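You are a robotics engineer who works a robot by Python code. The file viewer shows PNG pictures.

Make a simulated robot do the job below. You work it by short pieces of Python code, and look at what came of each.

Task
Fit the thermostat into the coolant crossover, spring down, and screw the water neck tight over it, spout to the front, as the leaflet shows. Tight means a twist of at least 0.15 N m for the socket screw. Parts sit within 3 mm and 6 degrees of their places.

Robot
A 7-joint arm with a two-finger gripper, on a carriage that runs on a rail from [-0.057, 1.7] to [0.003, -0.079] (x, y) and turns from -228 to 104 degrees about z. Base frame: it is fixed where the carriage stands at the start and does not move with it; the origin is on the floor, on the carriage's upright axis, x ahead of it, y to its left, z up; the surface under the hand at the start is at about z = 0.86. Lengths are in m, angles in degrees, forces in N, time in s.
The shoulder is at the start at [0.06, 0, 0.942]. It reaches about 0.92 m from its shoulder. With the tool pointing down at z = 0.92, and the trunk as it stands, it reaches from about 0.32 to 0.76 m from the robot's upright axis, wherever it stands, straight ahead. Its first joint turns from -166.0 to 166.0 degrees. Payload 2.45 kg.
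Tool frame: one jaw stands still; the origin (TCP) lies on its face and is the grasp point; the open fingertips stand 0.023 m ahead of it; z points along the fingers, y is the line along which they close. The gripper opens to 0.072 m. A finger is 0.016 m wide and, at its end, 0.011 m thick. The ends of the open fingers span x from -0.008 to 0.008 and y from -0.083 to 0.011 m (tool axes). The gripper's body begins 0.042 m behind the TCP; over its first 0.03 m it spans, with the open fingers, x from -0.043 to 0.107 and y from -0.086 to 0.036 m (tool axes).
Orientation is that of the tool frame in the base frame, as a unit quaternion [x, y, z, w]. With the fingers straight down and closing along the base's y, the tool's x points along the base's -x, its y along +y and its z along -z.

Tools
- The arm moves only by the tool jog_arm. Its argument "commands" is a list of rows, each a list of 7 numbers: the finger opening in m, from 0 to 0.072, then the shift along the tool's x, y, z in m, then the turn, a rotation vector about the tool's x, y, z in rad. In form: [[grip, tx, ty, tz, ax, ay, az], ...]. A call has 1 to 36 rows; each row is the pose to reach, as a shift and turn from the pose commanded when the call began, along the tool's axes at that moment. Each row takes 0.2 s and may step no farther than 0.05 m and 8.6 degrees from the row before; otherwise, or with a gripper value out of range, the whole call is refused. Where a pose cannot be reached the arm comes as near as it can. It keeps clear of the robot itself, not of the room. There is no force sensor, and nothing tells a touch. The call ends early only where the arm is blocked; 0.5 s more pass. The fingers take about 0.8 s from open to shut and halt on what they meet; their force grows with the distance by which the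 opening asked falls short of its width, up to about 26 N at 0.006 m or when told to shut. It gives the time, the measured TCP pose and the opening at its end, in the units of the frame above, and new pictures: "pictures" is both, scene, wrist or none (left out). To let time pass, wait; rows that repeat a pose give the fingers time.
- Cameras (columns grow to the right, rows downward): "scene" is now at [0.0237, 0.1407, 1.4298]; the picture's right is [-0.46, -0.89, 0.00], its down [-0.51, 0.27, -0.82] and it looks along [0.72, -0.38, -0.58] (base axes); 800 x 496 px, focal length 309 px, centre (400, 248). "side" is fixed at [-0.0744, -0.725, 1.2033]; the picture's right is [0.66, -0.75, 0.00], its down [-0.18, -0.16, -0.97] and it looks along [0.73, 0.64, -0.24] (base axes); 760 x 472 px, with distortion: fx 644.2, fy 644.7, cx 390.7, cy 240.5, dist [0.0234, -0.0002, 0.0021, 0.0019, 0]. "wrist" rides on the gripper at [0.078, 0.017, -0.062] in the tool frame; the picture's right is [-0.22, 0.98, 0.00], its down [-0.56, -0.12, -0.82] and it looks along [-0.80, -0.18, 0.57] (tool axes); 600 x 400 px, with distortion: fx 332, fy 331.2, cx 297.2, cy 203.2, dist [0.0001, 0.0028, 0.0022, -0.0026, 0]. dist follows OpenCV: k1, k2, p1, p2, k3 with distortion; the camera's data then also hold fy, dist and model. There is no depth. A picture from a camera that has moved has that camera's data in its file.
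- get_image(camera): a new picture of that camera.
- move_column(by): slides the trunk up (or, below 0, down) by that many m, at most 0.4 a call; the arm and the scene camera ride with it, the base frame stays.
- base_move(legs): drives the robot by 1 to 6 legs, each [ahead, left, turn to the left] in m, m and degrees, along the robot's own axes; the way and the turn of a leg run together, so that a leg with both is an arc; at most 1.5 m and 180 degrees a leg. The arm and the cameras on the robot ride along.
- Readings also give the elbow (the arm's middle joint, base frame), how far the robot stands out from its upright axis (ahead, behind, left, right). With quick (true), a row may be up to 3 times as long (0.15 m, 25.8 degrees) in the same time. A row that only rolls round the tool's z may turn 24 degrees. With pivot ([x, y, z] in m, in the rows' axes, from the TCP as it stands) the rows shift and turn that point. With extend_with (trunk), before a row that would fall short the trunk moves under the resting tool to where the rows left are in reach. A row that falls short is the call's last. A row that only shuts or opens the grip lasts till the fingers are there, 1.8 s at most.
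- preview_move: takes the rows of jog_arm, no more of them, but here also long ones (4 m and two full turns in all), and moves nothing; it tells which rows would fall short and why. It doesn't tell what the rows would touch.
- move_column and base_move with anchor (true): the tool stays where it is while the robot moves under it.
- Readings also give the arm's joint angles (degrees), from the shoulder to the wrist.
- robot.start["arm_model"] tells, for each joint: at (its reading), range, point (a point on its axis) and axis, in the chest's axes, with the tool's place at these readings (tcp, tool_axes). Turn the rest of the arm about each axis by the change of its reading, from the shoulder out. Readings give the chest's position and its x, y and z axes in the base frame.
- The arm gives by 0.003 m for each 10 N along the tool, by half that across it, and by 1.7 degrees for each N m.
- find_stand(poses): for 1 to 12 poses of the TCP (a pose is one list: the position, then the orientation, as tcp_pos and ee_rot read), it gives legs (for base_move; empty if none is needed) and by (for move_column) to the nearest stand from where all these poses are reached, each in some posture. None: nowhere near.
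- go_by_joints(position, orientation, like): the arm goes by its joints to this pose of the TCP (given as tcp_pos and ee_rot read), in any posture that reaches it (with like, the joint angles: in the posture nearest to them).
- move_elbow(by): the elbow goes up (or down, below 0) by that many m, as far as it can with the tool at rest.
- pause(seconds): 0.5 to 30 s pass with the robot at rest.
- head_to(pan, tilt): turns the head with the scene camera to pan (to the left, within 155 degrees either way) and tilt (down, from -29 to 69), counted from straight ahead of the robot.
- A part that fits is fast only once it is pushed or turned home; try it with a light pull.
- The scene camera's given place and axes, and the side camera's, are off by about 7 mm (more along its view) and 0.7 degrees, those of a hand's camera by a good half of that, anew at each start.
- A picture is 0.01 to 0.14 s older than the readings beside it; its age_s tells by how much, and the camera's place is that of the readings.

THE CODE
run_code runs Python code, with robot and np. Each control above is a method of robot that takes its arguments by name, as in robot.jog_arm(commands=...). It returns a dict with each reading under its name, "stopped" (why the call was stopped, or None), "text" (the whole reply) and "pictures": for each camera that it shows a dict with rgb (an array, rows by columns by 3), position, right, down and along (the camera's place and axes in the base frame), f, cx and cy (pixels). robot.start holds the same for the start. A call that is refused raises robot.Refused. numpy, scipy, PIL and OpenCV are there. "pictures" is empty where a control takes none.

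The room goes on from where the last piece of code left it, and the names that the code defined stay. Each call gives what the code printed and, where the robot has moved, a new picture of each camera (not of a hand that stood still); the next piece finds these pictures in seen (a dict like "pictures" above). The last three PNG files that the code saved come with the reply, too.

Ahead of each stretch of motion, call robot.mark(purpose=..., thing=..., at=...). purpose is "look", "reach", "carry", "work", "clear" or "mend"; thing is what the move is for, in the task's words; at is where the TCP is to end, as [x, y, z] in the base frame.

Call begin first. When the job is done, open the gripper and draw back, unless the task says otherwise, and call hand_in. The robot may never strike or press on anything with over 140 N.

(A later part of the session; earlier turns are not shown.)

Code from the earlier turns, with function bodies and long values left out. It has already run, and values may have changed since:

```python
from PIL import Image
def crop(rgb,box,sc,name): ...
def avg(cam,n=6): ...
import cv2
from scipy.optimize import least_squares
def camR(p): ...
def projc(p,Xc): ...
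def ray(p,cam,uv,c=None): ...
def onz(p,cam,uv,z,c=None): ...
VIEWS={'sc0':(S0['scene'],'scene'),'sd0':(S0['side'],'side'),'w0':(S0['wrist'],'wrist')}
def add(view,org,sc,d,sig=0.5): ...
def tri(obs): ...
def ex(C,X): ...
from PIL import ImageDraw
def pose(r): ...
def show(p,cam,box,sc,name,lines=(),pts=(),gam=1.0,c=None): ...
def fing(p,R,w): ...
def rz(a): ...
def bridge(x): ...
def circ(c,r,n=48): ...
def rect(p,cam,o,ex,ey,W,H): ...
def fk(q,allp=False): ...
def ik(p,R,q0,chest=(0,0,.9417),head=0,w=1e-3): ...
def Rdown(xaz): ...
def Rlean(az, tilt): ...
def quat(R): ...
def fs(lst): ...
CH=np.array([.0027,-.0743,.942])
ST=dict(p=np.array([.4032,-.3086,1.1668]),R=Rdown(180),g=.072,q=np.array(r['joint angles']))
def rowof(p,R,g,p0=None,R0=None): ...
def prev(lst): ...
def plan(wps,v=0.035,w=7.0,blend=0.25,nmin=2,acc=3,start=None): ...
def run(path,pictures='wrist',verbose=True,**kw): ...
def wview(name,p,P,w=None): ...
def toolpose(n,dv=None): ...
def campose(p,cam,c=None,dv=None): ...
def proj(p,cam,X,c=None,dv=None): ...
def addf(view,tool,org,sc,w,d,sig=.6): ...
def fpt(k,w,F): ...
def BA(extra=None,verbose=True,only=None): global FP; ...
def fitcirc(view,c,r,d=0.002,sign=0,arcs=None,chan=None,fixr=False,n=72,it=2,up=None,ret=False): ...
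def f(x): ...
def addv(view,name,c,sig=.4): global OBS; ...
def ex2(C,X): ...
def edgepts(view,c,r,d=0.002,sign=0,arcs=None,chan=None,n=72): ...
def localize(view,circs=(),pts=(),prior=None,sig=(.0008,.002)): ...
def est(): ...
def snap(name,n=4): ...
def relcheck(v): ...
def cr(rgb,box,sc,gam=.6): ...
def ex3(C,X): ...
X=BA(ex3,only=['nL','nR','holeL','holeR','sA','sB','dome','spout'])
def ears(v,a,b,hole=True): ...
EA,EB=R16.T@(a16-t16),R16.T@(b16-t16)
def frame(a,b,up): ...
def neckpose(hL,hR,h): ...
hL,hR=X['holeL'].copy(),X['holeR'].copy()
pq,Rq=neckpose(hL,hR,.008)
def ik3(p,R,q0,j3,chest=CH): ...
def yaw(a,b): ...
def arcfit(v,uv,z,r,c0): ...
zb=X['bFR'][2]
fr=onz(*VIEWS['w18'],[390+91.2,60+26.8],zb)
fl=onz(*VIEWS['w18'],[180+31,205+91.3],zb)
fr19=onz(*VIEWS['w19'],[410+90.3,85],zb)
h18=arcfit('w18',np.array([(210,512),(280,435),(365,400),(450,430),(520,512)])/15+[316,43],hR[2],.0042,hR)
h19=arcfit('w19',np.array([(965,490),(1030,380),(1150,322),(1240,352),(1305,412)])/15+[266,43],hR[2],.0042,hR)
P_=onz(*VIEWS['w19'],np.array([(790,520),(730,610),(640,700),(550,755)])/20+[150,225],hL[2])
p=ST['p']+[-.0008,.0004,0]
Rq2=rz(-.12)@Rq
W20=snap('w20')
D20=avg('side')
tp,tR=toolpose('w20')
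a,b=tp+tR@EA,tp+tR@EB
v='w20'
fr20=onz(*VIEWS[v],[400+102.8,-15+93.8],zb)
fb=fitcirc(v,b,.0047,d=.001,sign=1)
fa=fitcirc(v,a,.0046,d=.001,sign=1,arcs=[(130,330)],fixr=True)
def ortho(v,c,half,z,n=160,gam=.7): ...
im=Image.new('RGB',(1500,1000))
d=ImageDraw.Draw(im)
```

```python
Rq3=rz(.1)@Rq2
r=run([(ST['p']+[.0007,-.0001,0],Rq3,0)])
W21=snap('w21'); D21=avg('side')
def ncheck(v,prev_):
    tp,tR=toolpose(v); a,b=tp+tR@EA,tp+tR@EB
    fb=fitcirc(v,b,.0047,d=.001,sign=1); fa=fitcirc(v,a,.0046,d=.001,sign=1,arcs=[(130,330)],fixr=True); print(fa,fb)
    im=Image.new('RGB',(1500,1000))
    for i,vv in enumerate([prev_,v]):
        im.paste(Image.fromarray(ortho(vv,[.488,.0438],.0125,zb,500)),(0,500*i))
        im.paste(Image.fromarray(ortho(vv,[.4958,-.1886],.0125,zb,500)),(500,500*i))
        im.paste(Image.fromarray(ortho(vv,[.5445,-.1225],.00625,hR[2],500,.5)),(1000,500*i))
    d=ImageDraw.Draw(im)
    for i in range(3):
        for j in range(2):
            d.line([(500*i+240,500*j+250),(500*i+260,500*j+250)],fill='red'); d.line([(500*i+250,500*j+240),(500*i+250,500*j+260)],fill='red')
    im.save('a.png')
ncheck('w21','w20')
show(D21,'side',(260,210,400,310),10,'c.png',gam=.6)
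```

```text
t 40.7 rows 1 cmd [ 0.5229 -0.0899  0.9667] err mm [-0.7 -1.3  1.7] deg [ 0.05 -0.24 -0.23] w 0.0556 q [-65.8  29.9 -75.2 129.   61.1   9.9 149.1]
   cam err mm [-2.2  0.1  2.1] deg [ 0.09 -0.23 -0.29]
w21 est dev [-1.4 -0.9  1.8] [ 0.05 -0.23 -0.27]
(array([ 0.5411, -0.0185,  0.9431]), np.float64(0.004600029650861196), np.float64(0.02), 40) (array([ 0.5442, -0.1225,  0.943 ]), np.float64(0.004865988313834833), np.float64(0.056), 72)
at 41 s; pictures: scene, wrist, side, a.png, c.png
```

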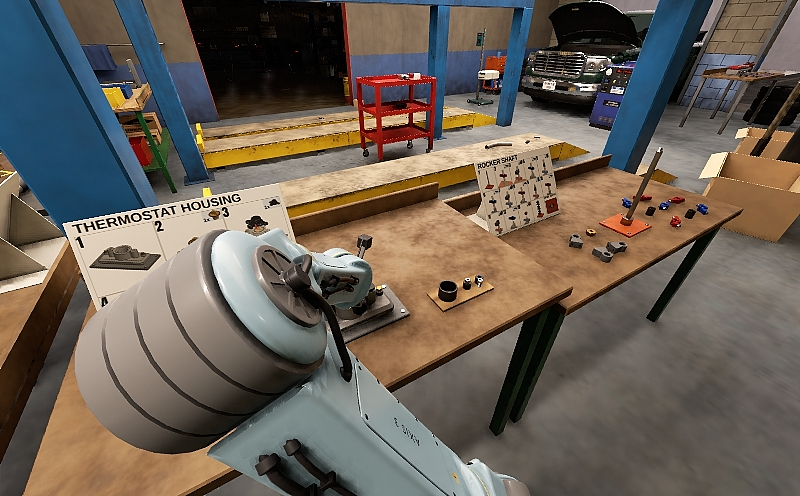

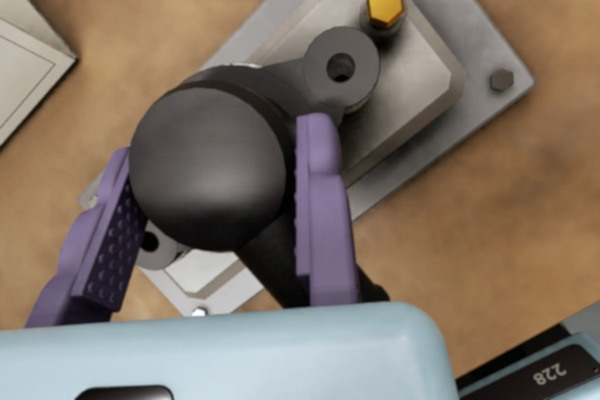

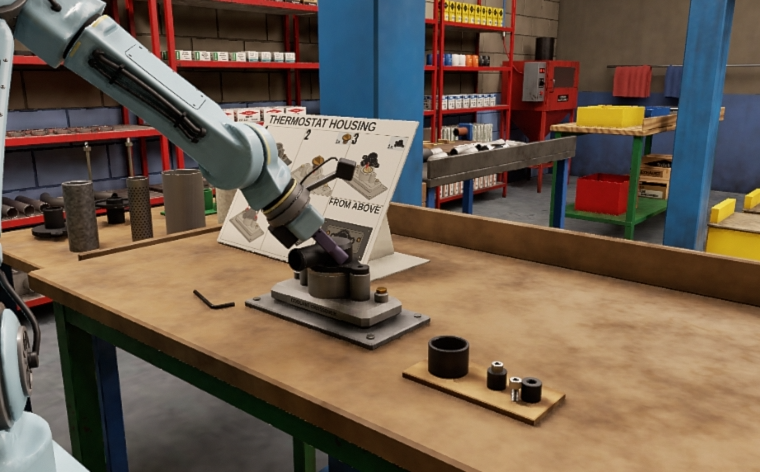

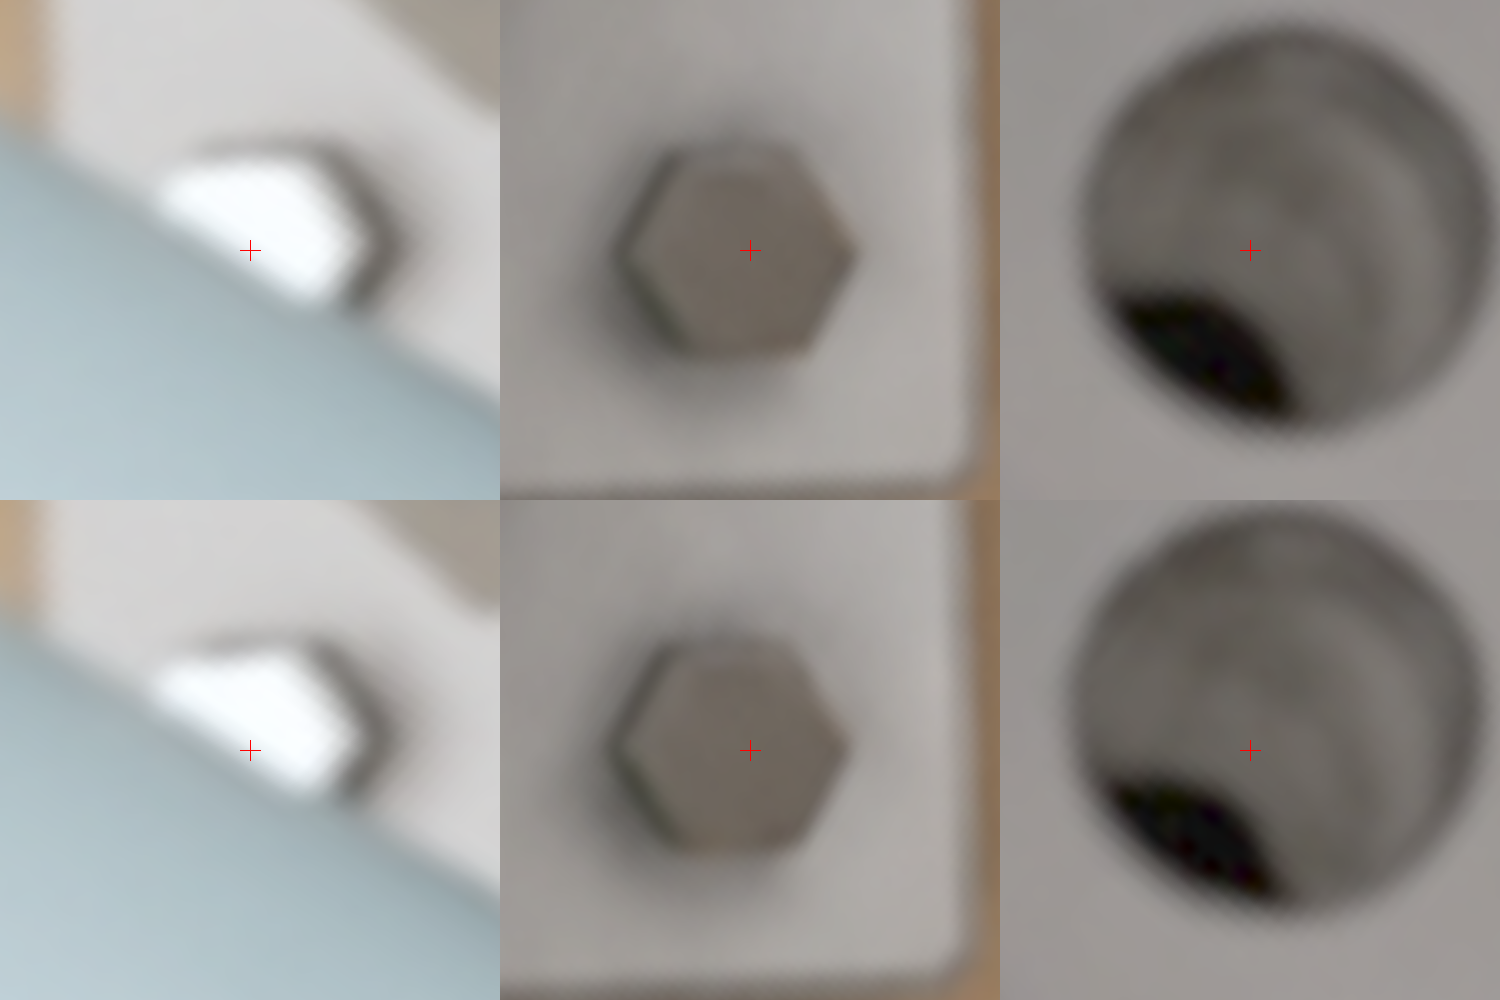

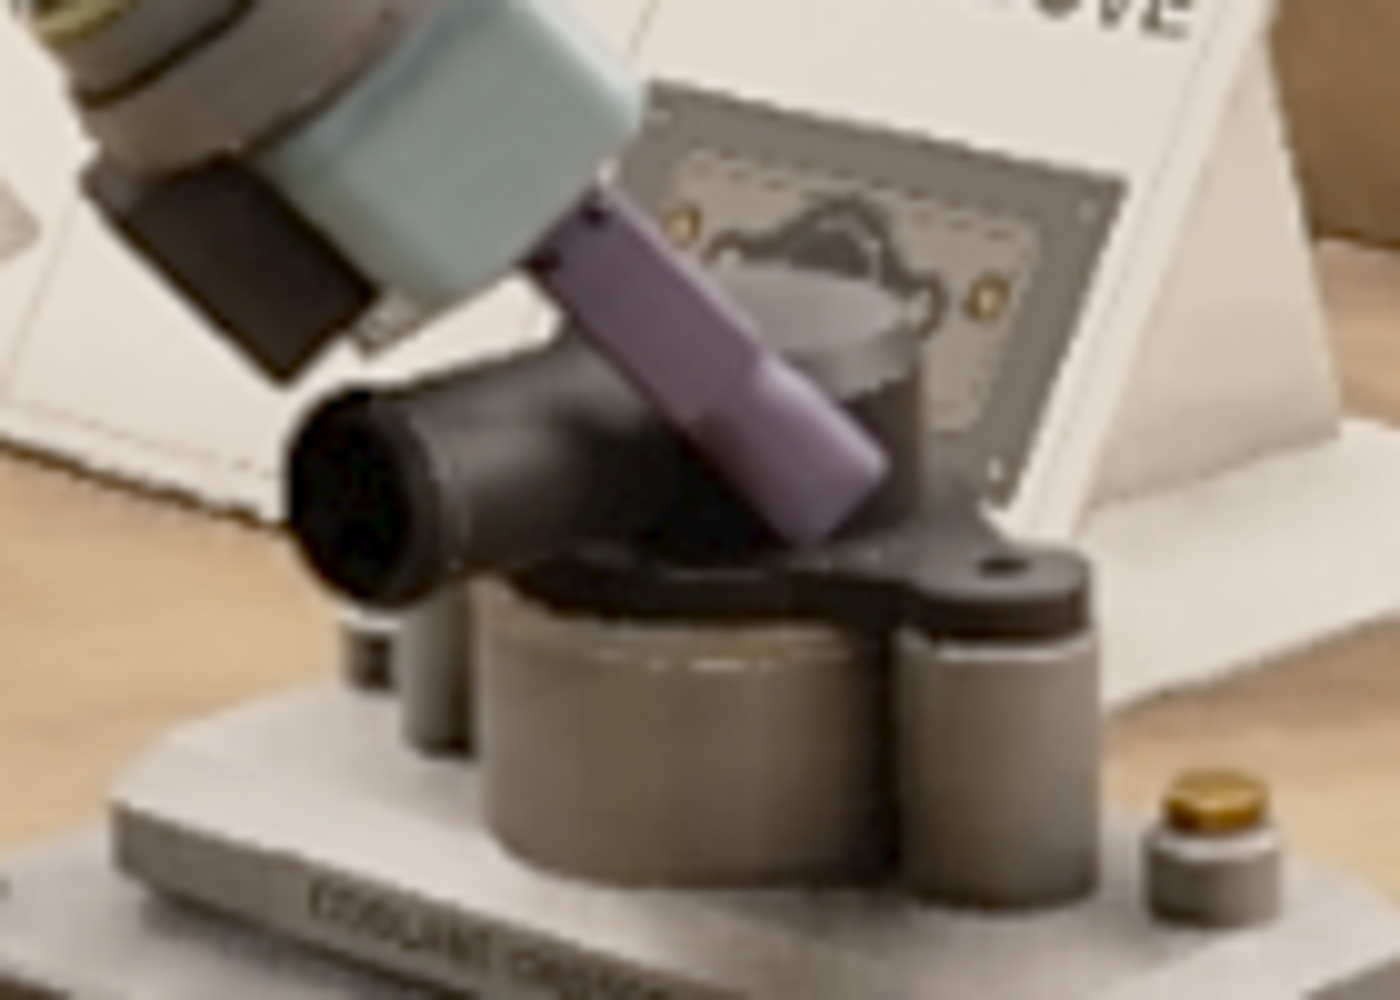

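```python
r=run([(ST['p']+[.0006,-.0001,.0005],Rq3,0)])
W22=snap('w22'); D22=avg('side')
ncheck('w22','w21')
show(D22,'side',(260,210,400,310),10,'c.png',gam=.6)
```

```text
t 41.3 rows 1 cmd [ 0.5235 -0.09    0.9672] err mm [-0.4 -0.2  1.5] deg [ 0.05 -0.24 -0.23] w 0.0556 q [-65.7  30.1 -75.2 128.8  61.1  10.1 149.2]
   cam err mm [-1.7  0.4  2.3] deg [-0.05 -0.26 -0.22]
w22 est dev [-1.  -0.4  1.7] [ 0.02 -0.26 -0.28]
(array([ 0.5421, -0.0181,  0.9434]), np.float64(0.0046000922271344025), np.float64(0.033), 40) (array([ 0.5453, -0.1222,  0.9434]), np.float64(0.004860813333241083), np.float64(0.046), 72)
at 41 s; pictures: scene, wrist, side, a.png, c.png
```

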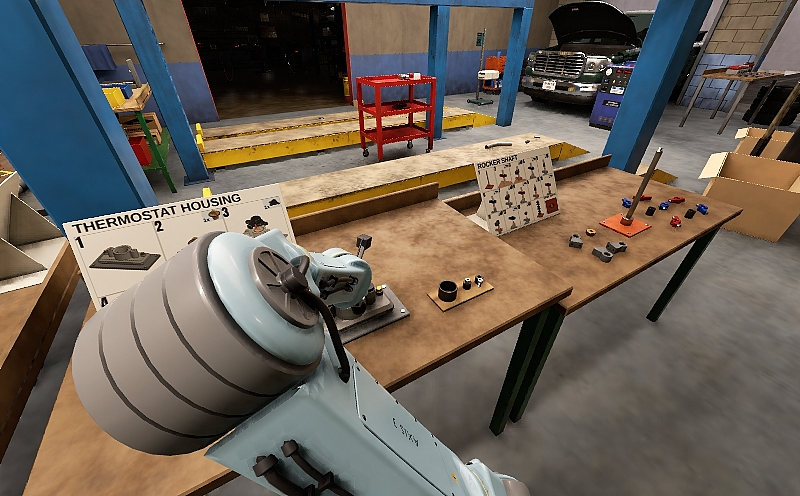

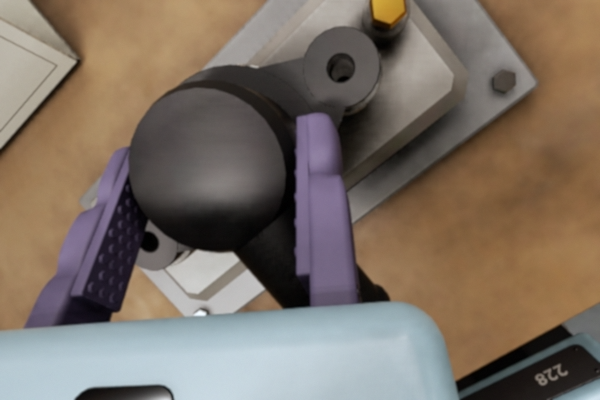

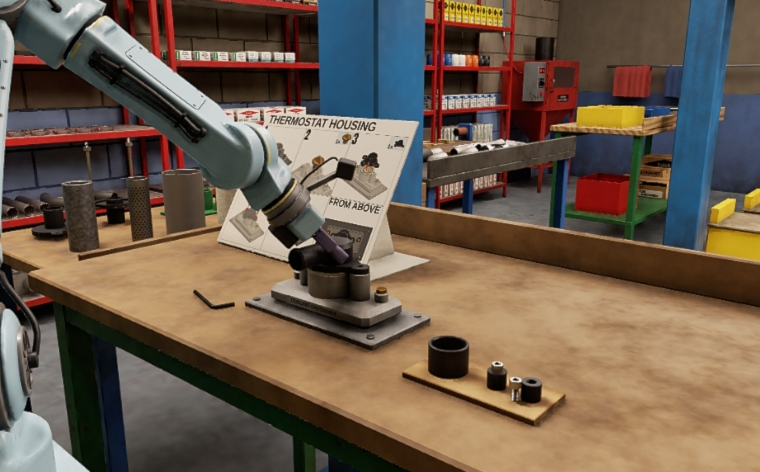

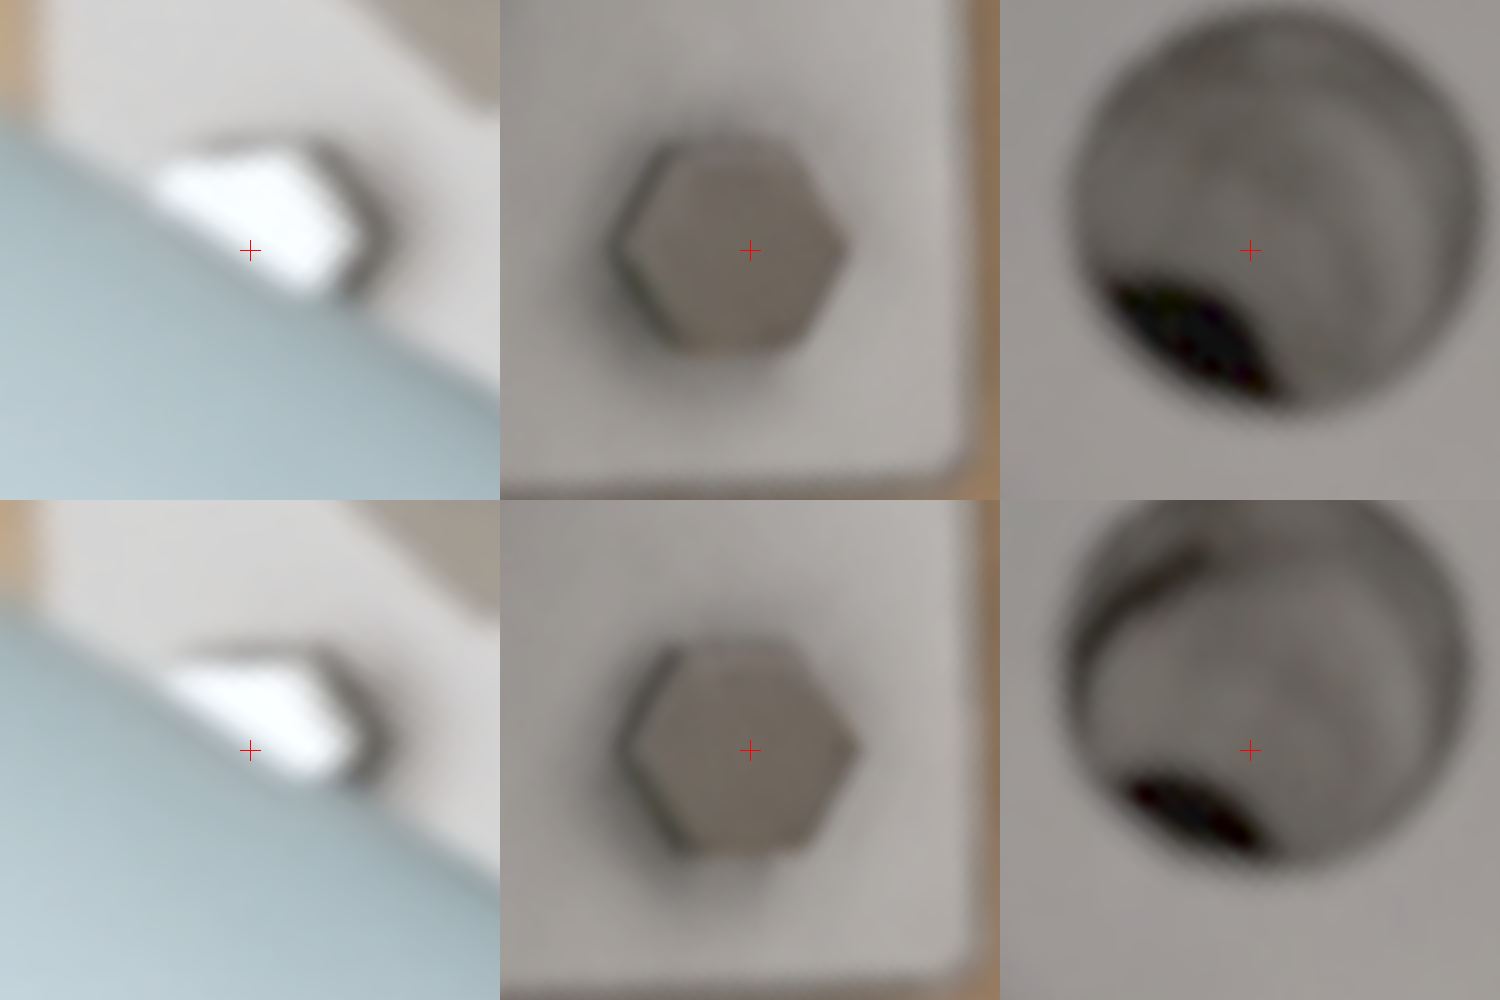

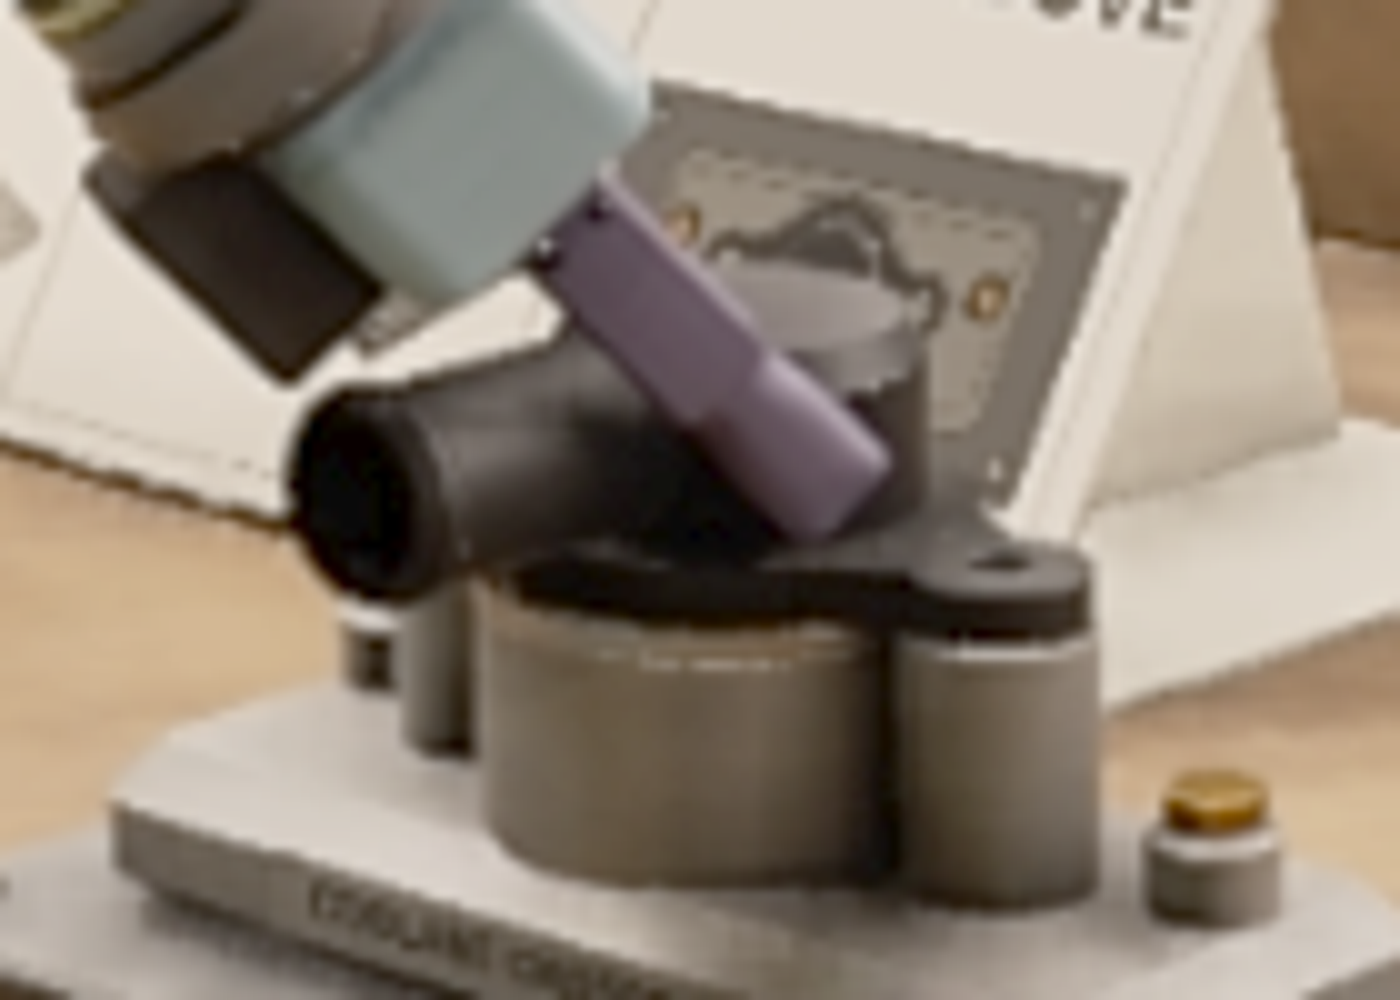

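```python
sB=X['sB'].copy(); sA=X['sA'].copy(); print(sB,X['hB'],yaw(X['hB'],sB))
p=ST['p'].copy(); R=ST['R']
Rs=Rdown(146); hov=sB+[0,0,.023+.010]+Rs[:,1]*.0095
path=plan([(p+R[:,1]*.005+[0,0,.006],R,.072,.005),(p+R[:,1]*.006+[-.004,0,.05],R,.072,.02),
           (np.array([.515,-.18,1.035]),Rlean(15,22),.05),(np.array([.50,-.29,1.02]),Rlean(75,6),.03),(hov+[0,.01,.04],Rlean(138,0),.022),(hov,Rs,.022,.015)],blend=.45,w=8)
print(len(path),robot.preview_move(commands=[rowof(*a_) for a_ in path])['text'])
q=ST['q']
for a_ in path[::3]+path[-1:]:
    q,e=ik(a_[0],a_[1],q,CH); print(np.round(a_[0],3),np.round(q),round(e,3))
```

```text
[ 0.4792 -0.4136  0.8927] [ 0.4945 -0.4241  0.8878] -34.45506872733871
31 every row is in reach
[ 0.523 -0.091  0.969] [-65.  30. -75. 129.  61.  10. 149.] 0.0
[ 0.518 -0.095  1.   ] [-71.  32. -86. 127.  53.  19. 151.] 0.0
[ 0.516 -0.124  1.023] [-65.  21. -83. 123.  40.  28. 137.] 0.0
[ 0.515 -0.165  1.032] [-43.  18. -70. 115.  30.  50. 108.] 0.0
[ 0.511 -0.207  1.031] [-25.  21. -59. 107.  21.  68.  80.] 0.0
[ 0.506 -0.248  1.026] [-13.  24. -52. 101.  12.  78.  55.] 0.0
[ 0.5   -0.289  1.019] [ -4.  27. -46.  95.   3.  83.  32.] 0.0
[ 0.494 -0.328  1.   ] [  5.  29. -40.  93.  -0.  81.   9.] 0.0
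[ 0.489 -0.367  0.98 ] [ 12.  30. -33.  92.  -2.  76. -13.] 0.0
[ 0.485 -0.398  0.954] [ 19.  33. -28.  92.  -3.  70. -31.] 0.0
[ 0.485 -0.406  0.926] [ 21.  35. -26.  93.  -1.  66. -36.] 0.0
[ 0.485 -0.406  0.926] [ 21.  35. -26.  93.  -1.  66. -36.] 0.0
at 41 s; pictures: scene, wrist, side
```

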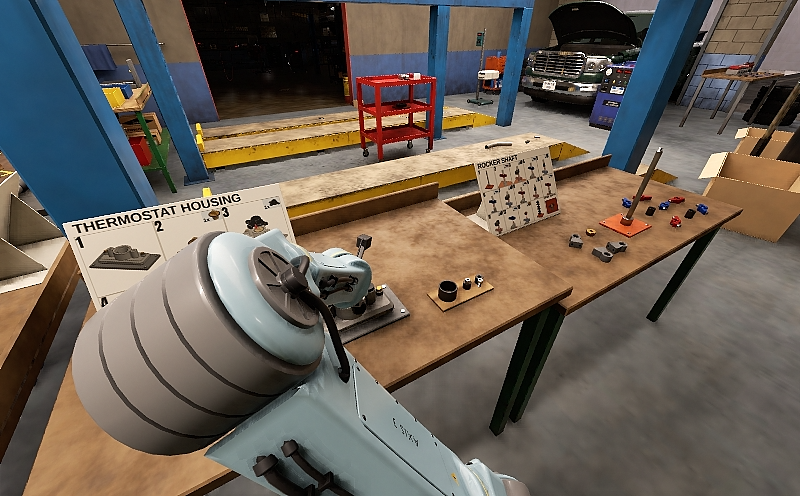

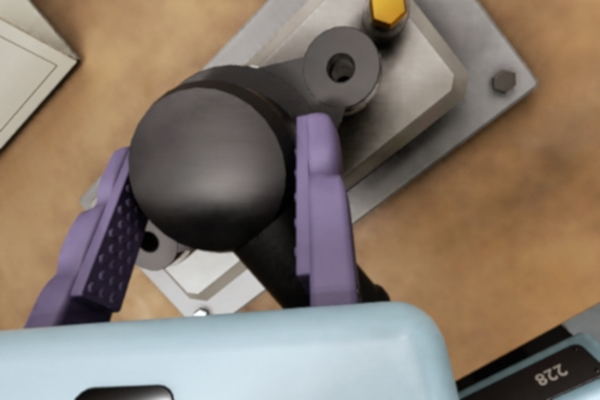

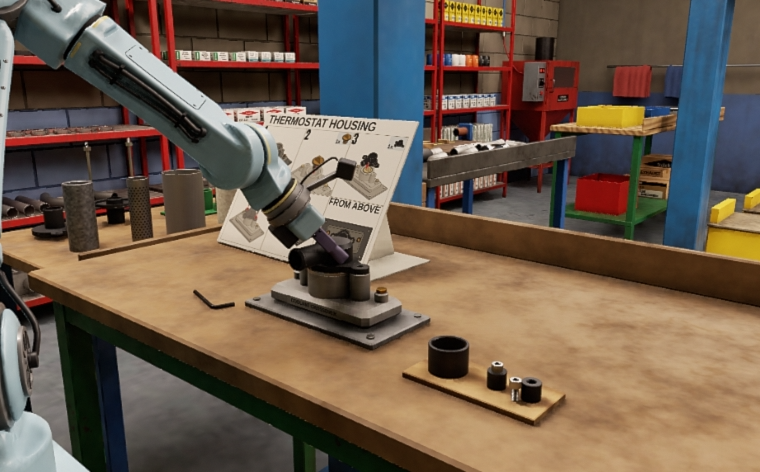

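```python
robot.mark(purpose="clear",thing="water neck",at=[0.517,-0.096,1.017])
r=run([(p,R,.072)])
W23=snap('w23'); ncheck('w23','w22')
robot.mark(purpose="reach",thing="socket screw",at=[float(v) for v in sB+[0,0,.0165]+Rs[:,1]*.0065])
path=plan([(p+R[:,1]*.005+[0,0,.006],R,.072,.005),(p+R[:,1]*.006+[-.004,0,.05],R,.072,.02),
           (np.array([.515,-.18,1.035]),Rlean(15,22),.05),(np.array([.50,-.29,1.02]),Rlean(75,6),.03),(hov+[0,.01,.04],Rlean(138,0),.022),(hov,Rs,.022,.015)],blend=.45,w=8)
r=run(path)
W24=snap('w24'); D24=avg('side'); C24=avg('scene')
L=[circ(sB,.0065),circ(sB-[0,0,.008],.0065),circ(sB-[0,0,.0265],.004),circ(X['hB'],.0108),circ(sA,.0065)]
show(*VIEWS['w24'],(190,10,370,170),7,'b.png',L,gam=.7)
show(D24,'side',(460,320,570,420),11,'c.png',L+fing(*toolpose('w24'),.022)[::2],gam=.7)
```

```text
t 41.8 rows 1 cmd [ 0.5235 -0.09    0.9672] err mm [-1.   0.5  1.2] deg [ 0.05 -0.24 -0.23] w 0.0716 q [-65.5  29.9 -74.7 128.9  61.4   9.6 149. ]
   cam err mm [-2.7  1.4  0.1] deg [ 0.   -0.36 -0.21]
w23 est dev [-1.4  0.4  0.5] [ 0.   -0.29 -0.22]
(array([ 0.5417, -0.0165,  0.9423]), np.float64(0.0046001557473396015), np.float64(0.059), 40) (array([ 0.5452, -0.1213,  0.9423]), np.float64(0.004900836443289307), np.float64(0.038), 72)
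t 48.4 rows 31 cmd [ 0.4845 -0.4057  0.9257] err mm [-0.3 -2.1 -0.6] deg [ 0.22 -0.07 -0.19] w 0.0224 q [ 23.1  34.3 -22.6  92.8  -2.6  65.8 -34.7]
   cam err mm [ 0.6 -0.4 -0.1] deg [ 0.3   0.12 -0.09]
w24 est dev [ 0.5 -0.3 -0.6] [ 0.25  0.01 -0.1 ]
at 48 s; pictures: scene, wrist, side, a.png, b.png, c.png
```

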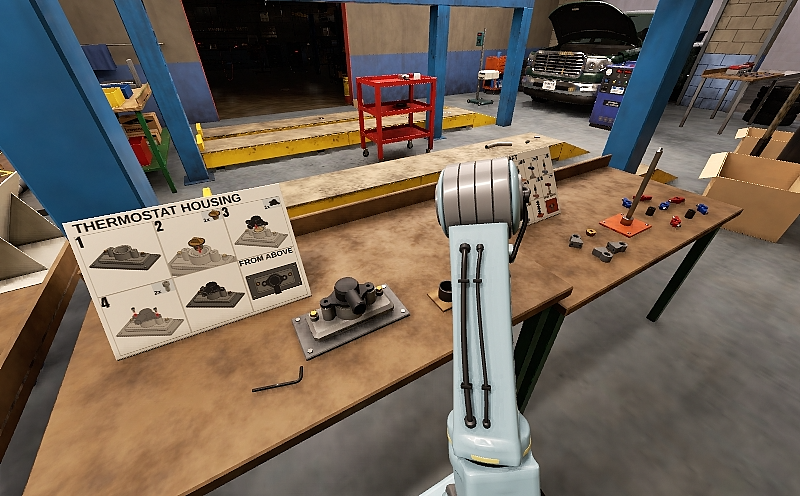

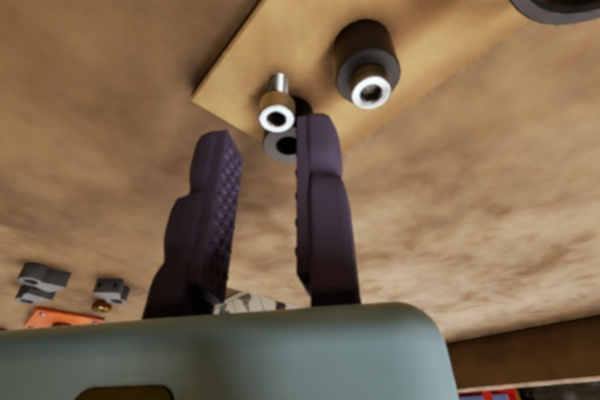

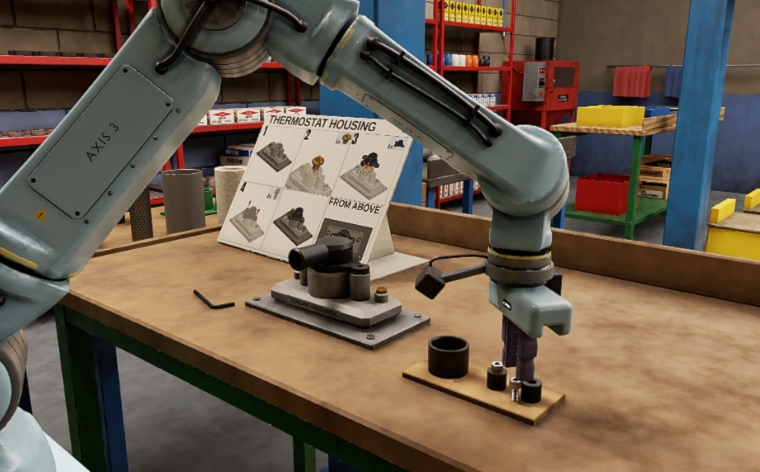

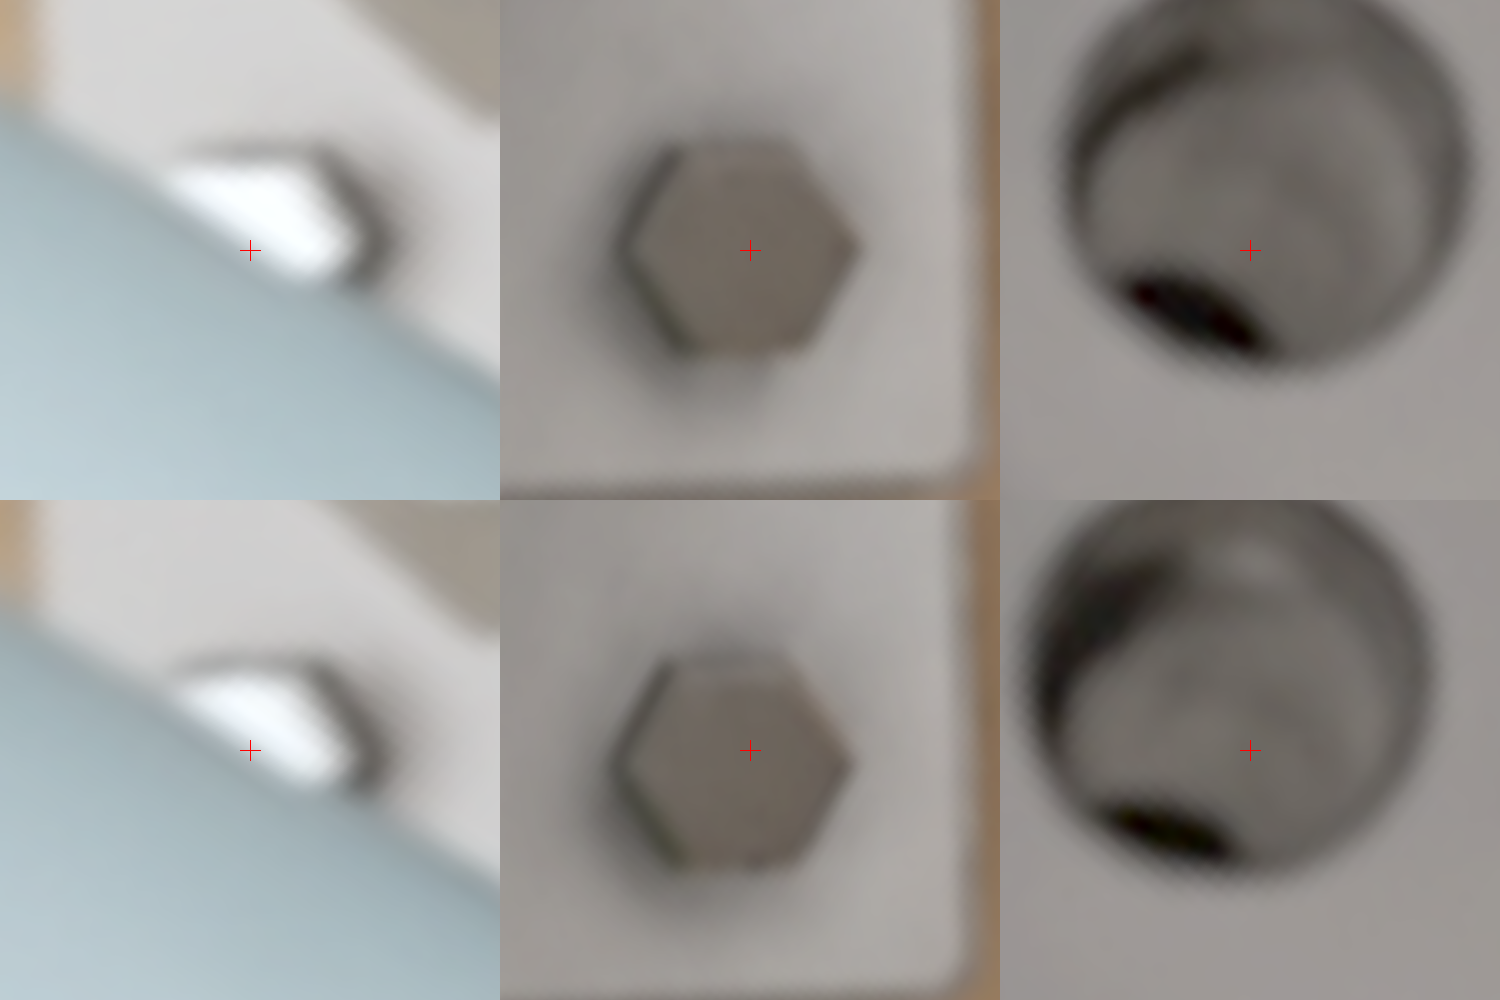

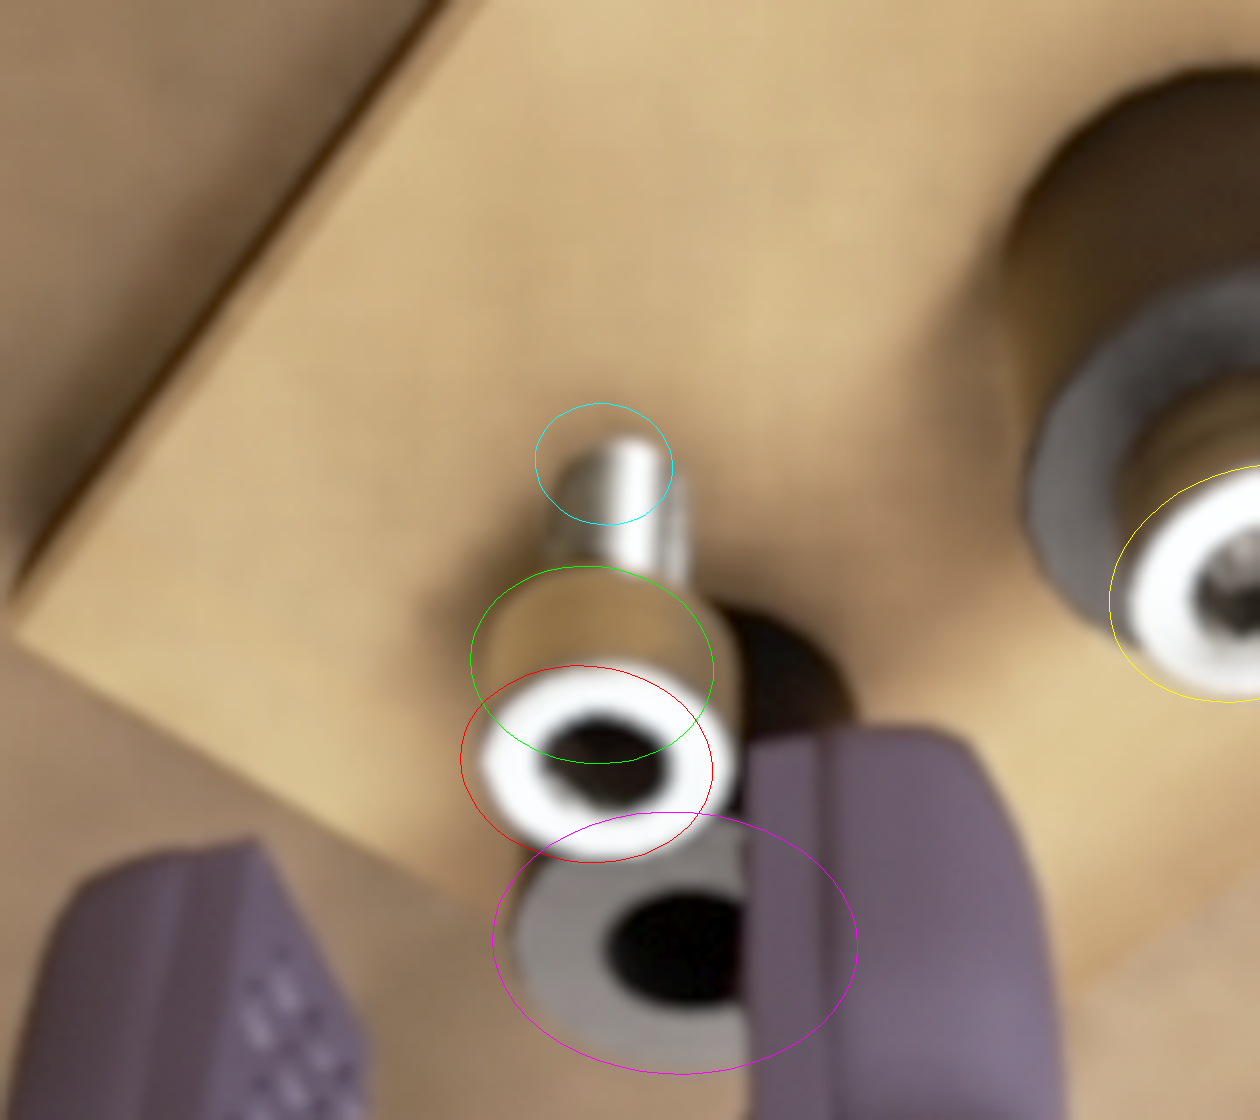

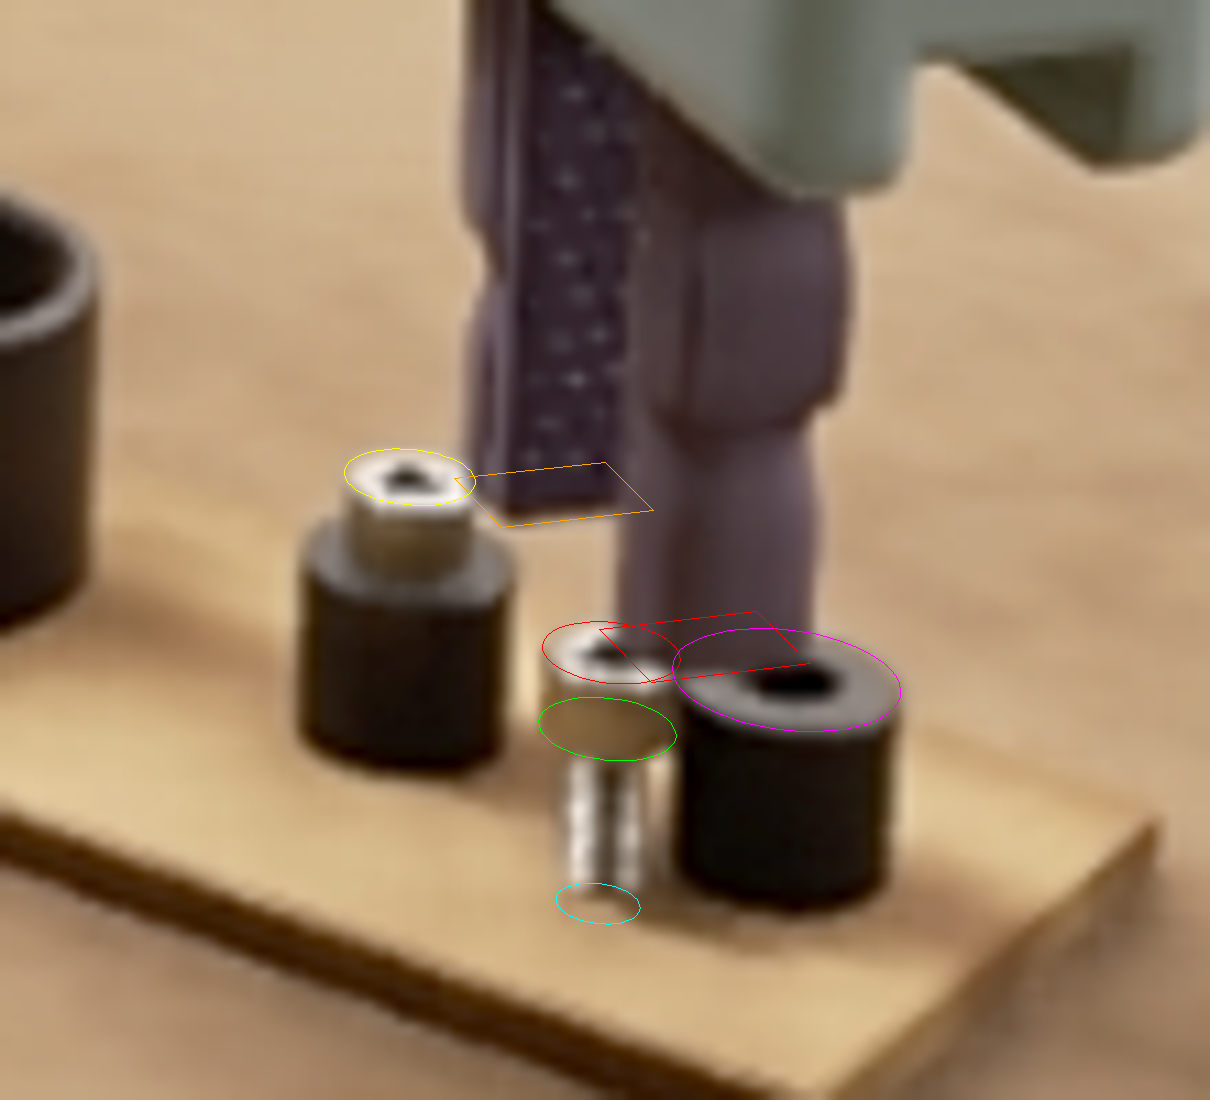

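```python
def head(v,c,**kw):
    f=fitcirc(v,c,.0065,d=.002,sign=-1,**kw); f=fitcirc(v,f[0],f[1],d=.001,sign=-1,**kw); tp,tR=toolpose(v); return f,tR.T@(f[0]-tp)
fB,tB=head('w24',sB+Rs[:,1]*.001); fA,tA=head('w24',sA+Rs[:,1]*.001); print(fB,tB,fA,tA)
dev=toolpose('w24')[0]-(fB[0]-sB)-ST['p']; print('hand dev',dev)
tgt=sB+[0,0,.023-.0063]+Rs[:,1]*.0082-dev*.5
r=run(plan([(tgt,Rs,.022,.005)],acc=2))
W25=snap('w25'); D25=avg('side')
fB,tB=head('w25',sB,arcs=[(80,300)]); fA,tA=head('w25',sA); print(fB,tB,fA,tA)
show(*VIEWS['w25'],(190,50,370,210),7,'b.png',[circ(fB[0],fB[1])],gam=.7)
show(D25,'side',(460,320,570,420),11,'c.png',L+fing(*toolpose('w25'),.022)[::2],gam=.7)
```

```text
(array([ 0.48  , -0.4127,  0.8927]), np.float64(0.006234085691421617), np.float64(0.087), 72) [ 0.0004 -0.0085  0.0324] (array([ 0.4935, -0.3815,  0.8962]), np.float64(0.0061588333855857845), np.float64(0.053), 72) [0.0067 0.025  0.029 ]
hand dev [-0.0002 -0.0012 -0.0006]
t 49.6 rows 5 cmd [ 0.4839 -0.4062  0.9097] err mm [ 1.2 -1.1  1. ] deg [ 0.25  0.04 -0.19] w 0.0224 q [ 23.4  35.4 -22.2  93.8  -1.2  63.3 -34.3]
   cam err mm [ 0.6 -1.7 -0.1] deg [ 0.28 -0.07 -0.13]
w25 est dev [ 1.3 -0.4  0.2] [ 0.25 -0.02 -0.16]
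(array([ 0.4795, -0.4132,  0.8927]), np.float64(0.006328130782118302), np.float64(0.071), 44) [ 0.001  -0.0086  0.0172] (array([ 0.493 , -0.382 ,  0.8962]), np.float64(0.0061731843255192894), np.float64(0.068), 72) [0.0073 0.0248 0.0139]
at 50 s; pictures: scene, wrist, side, b.png, c.png
```

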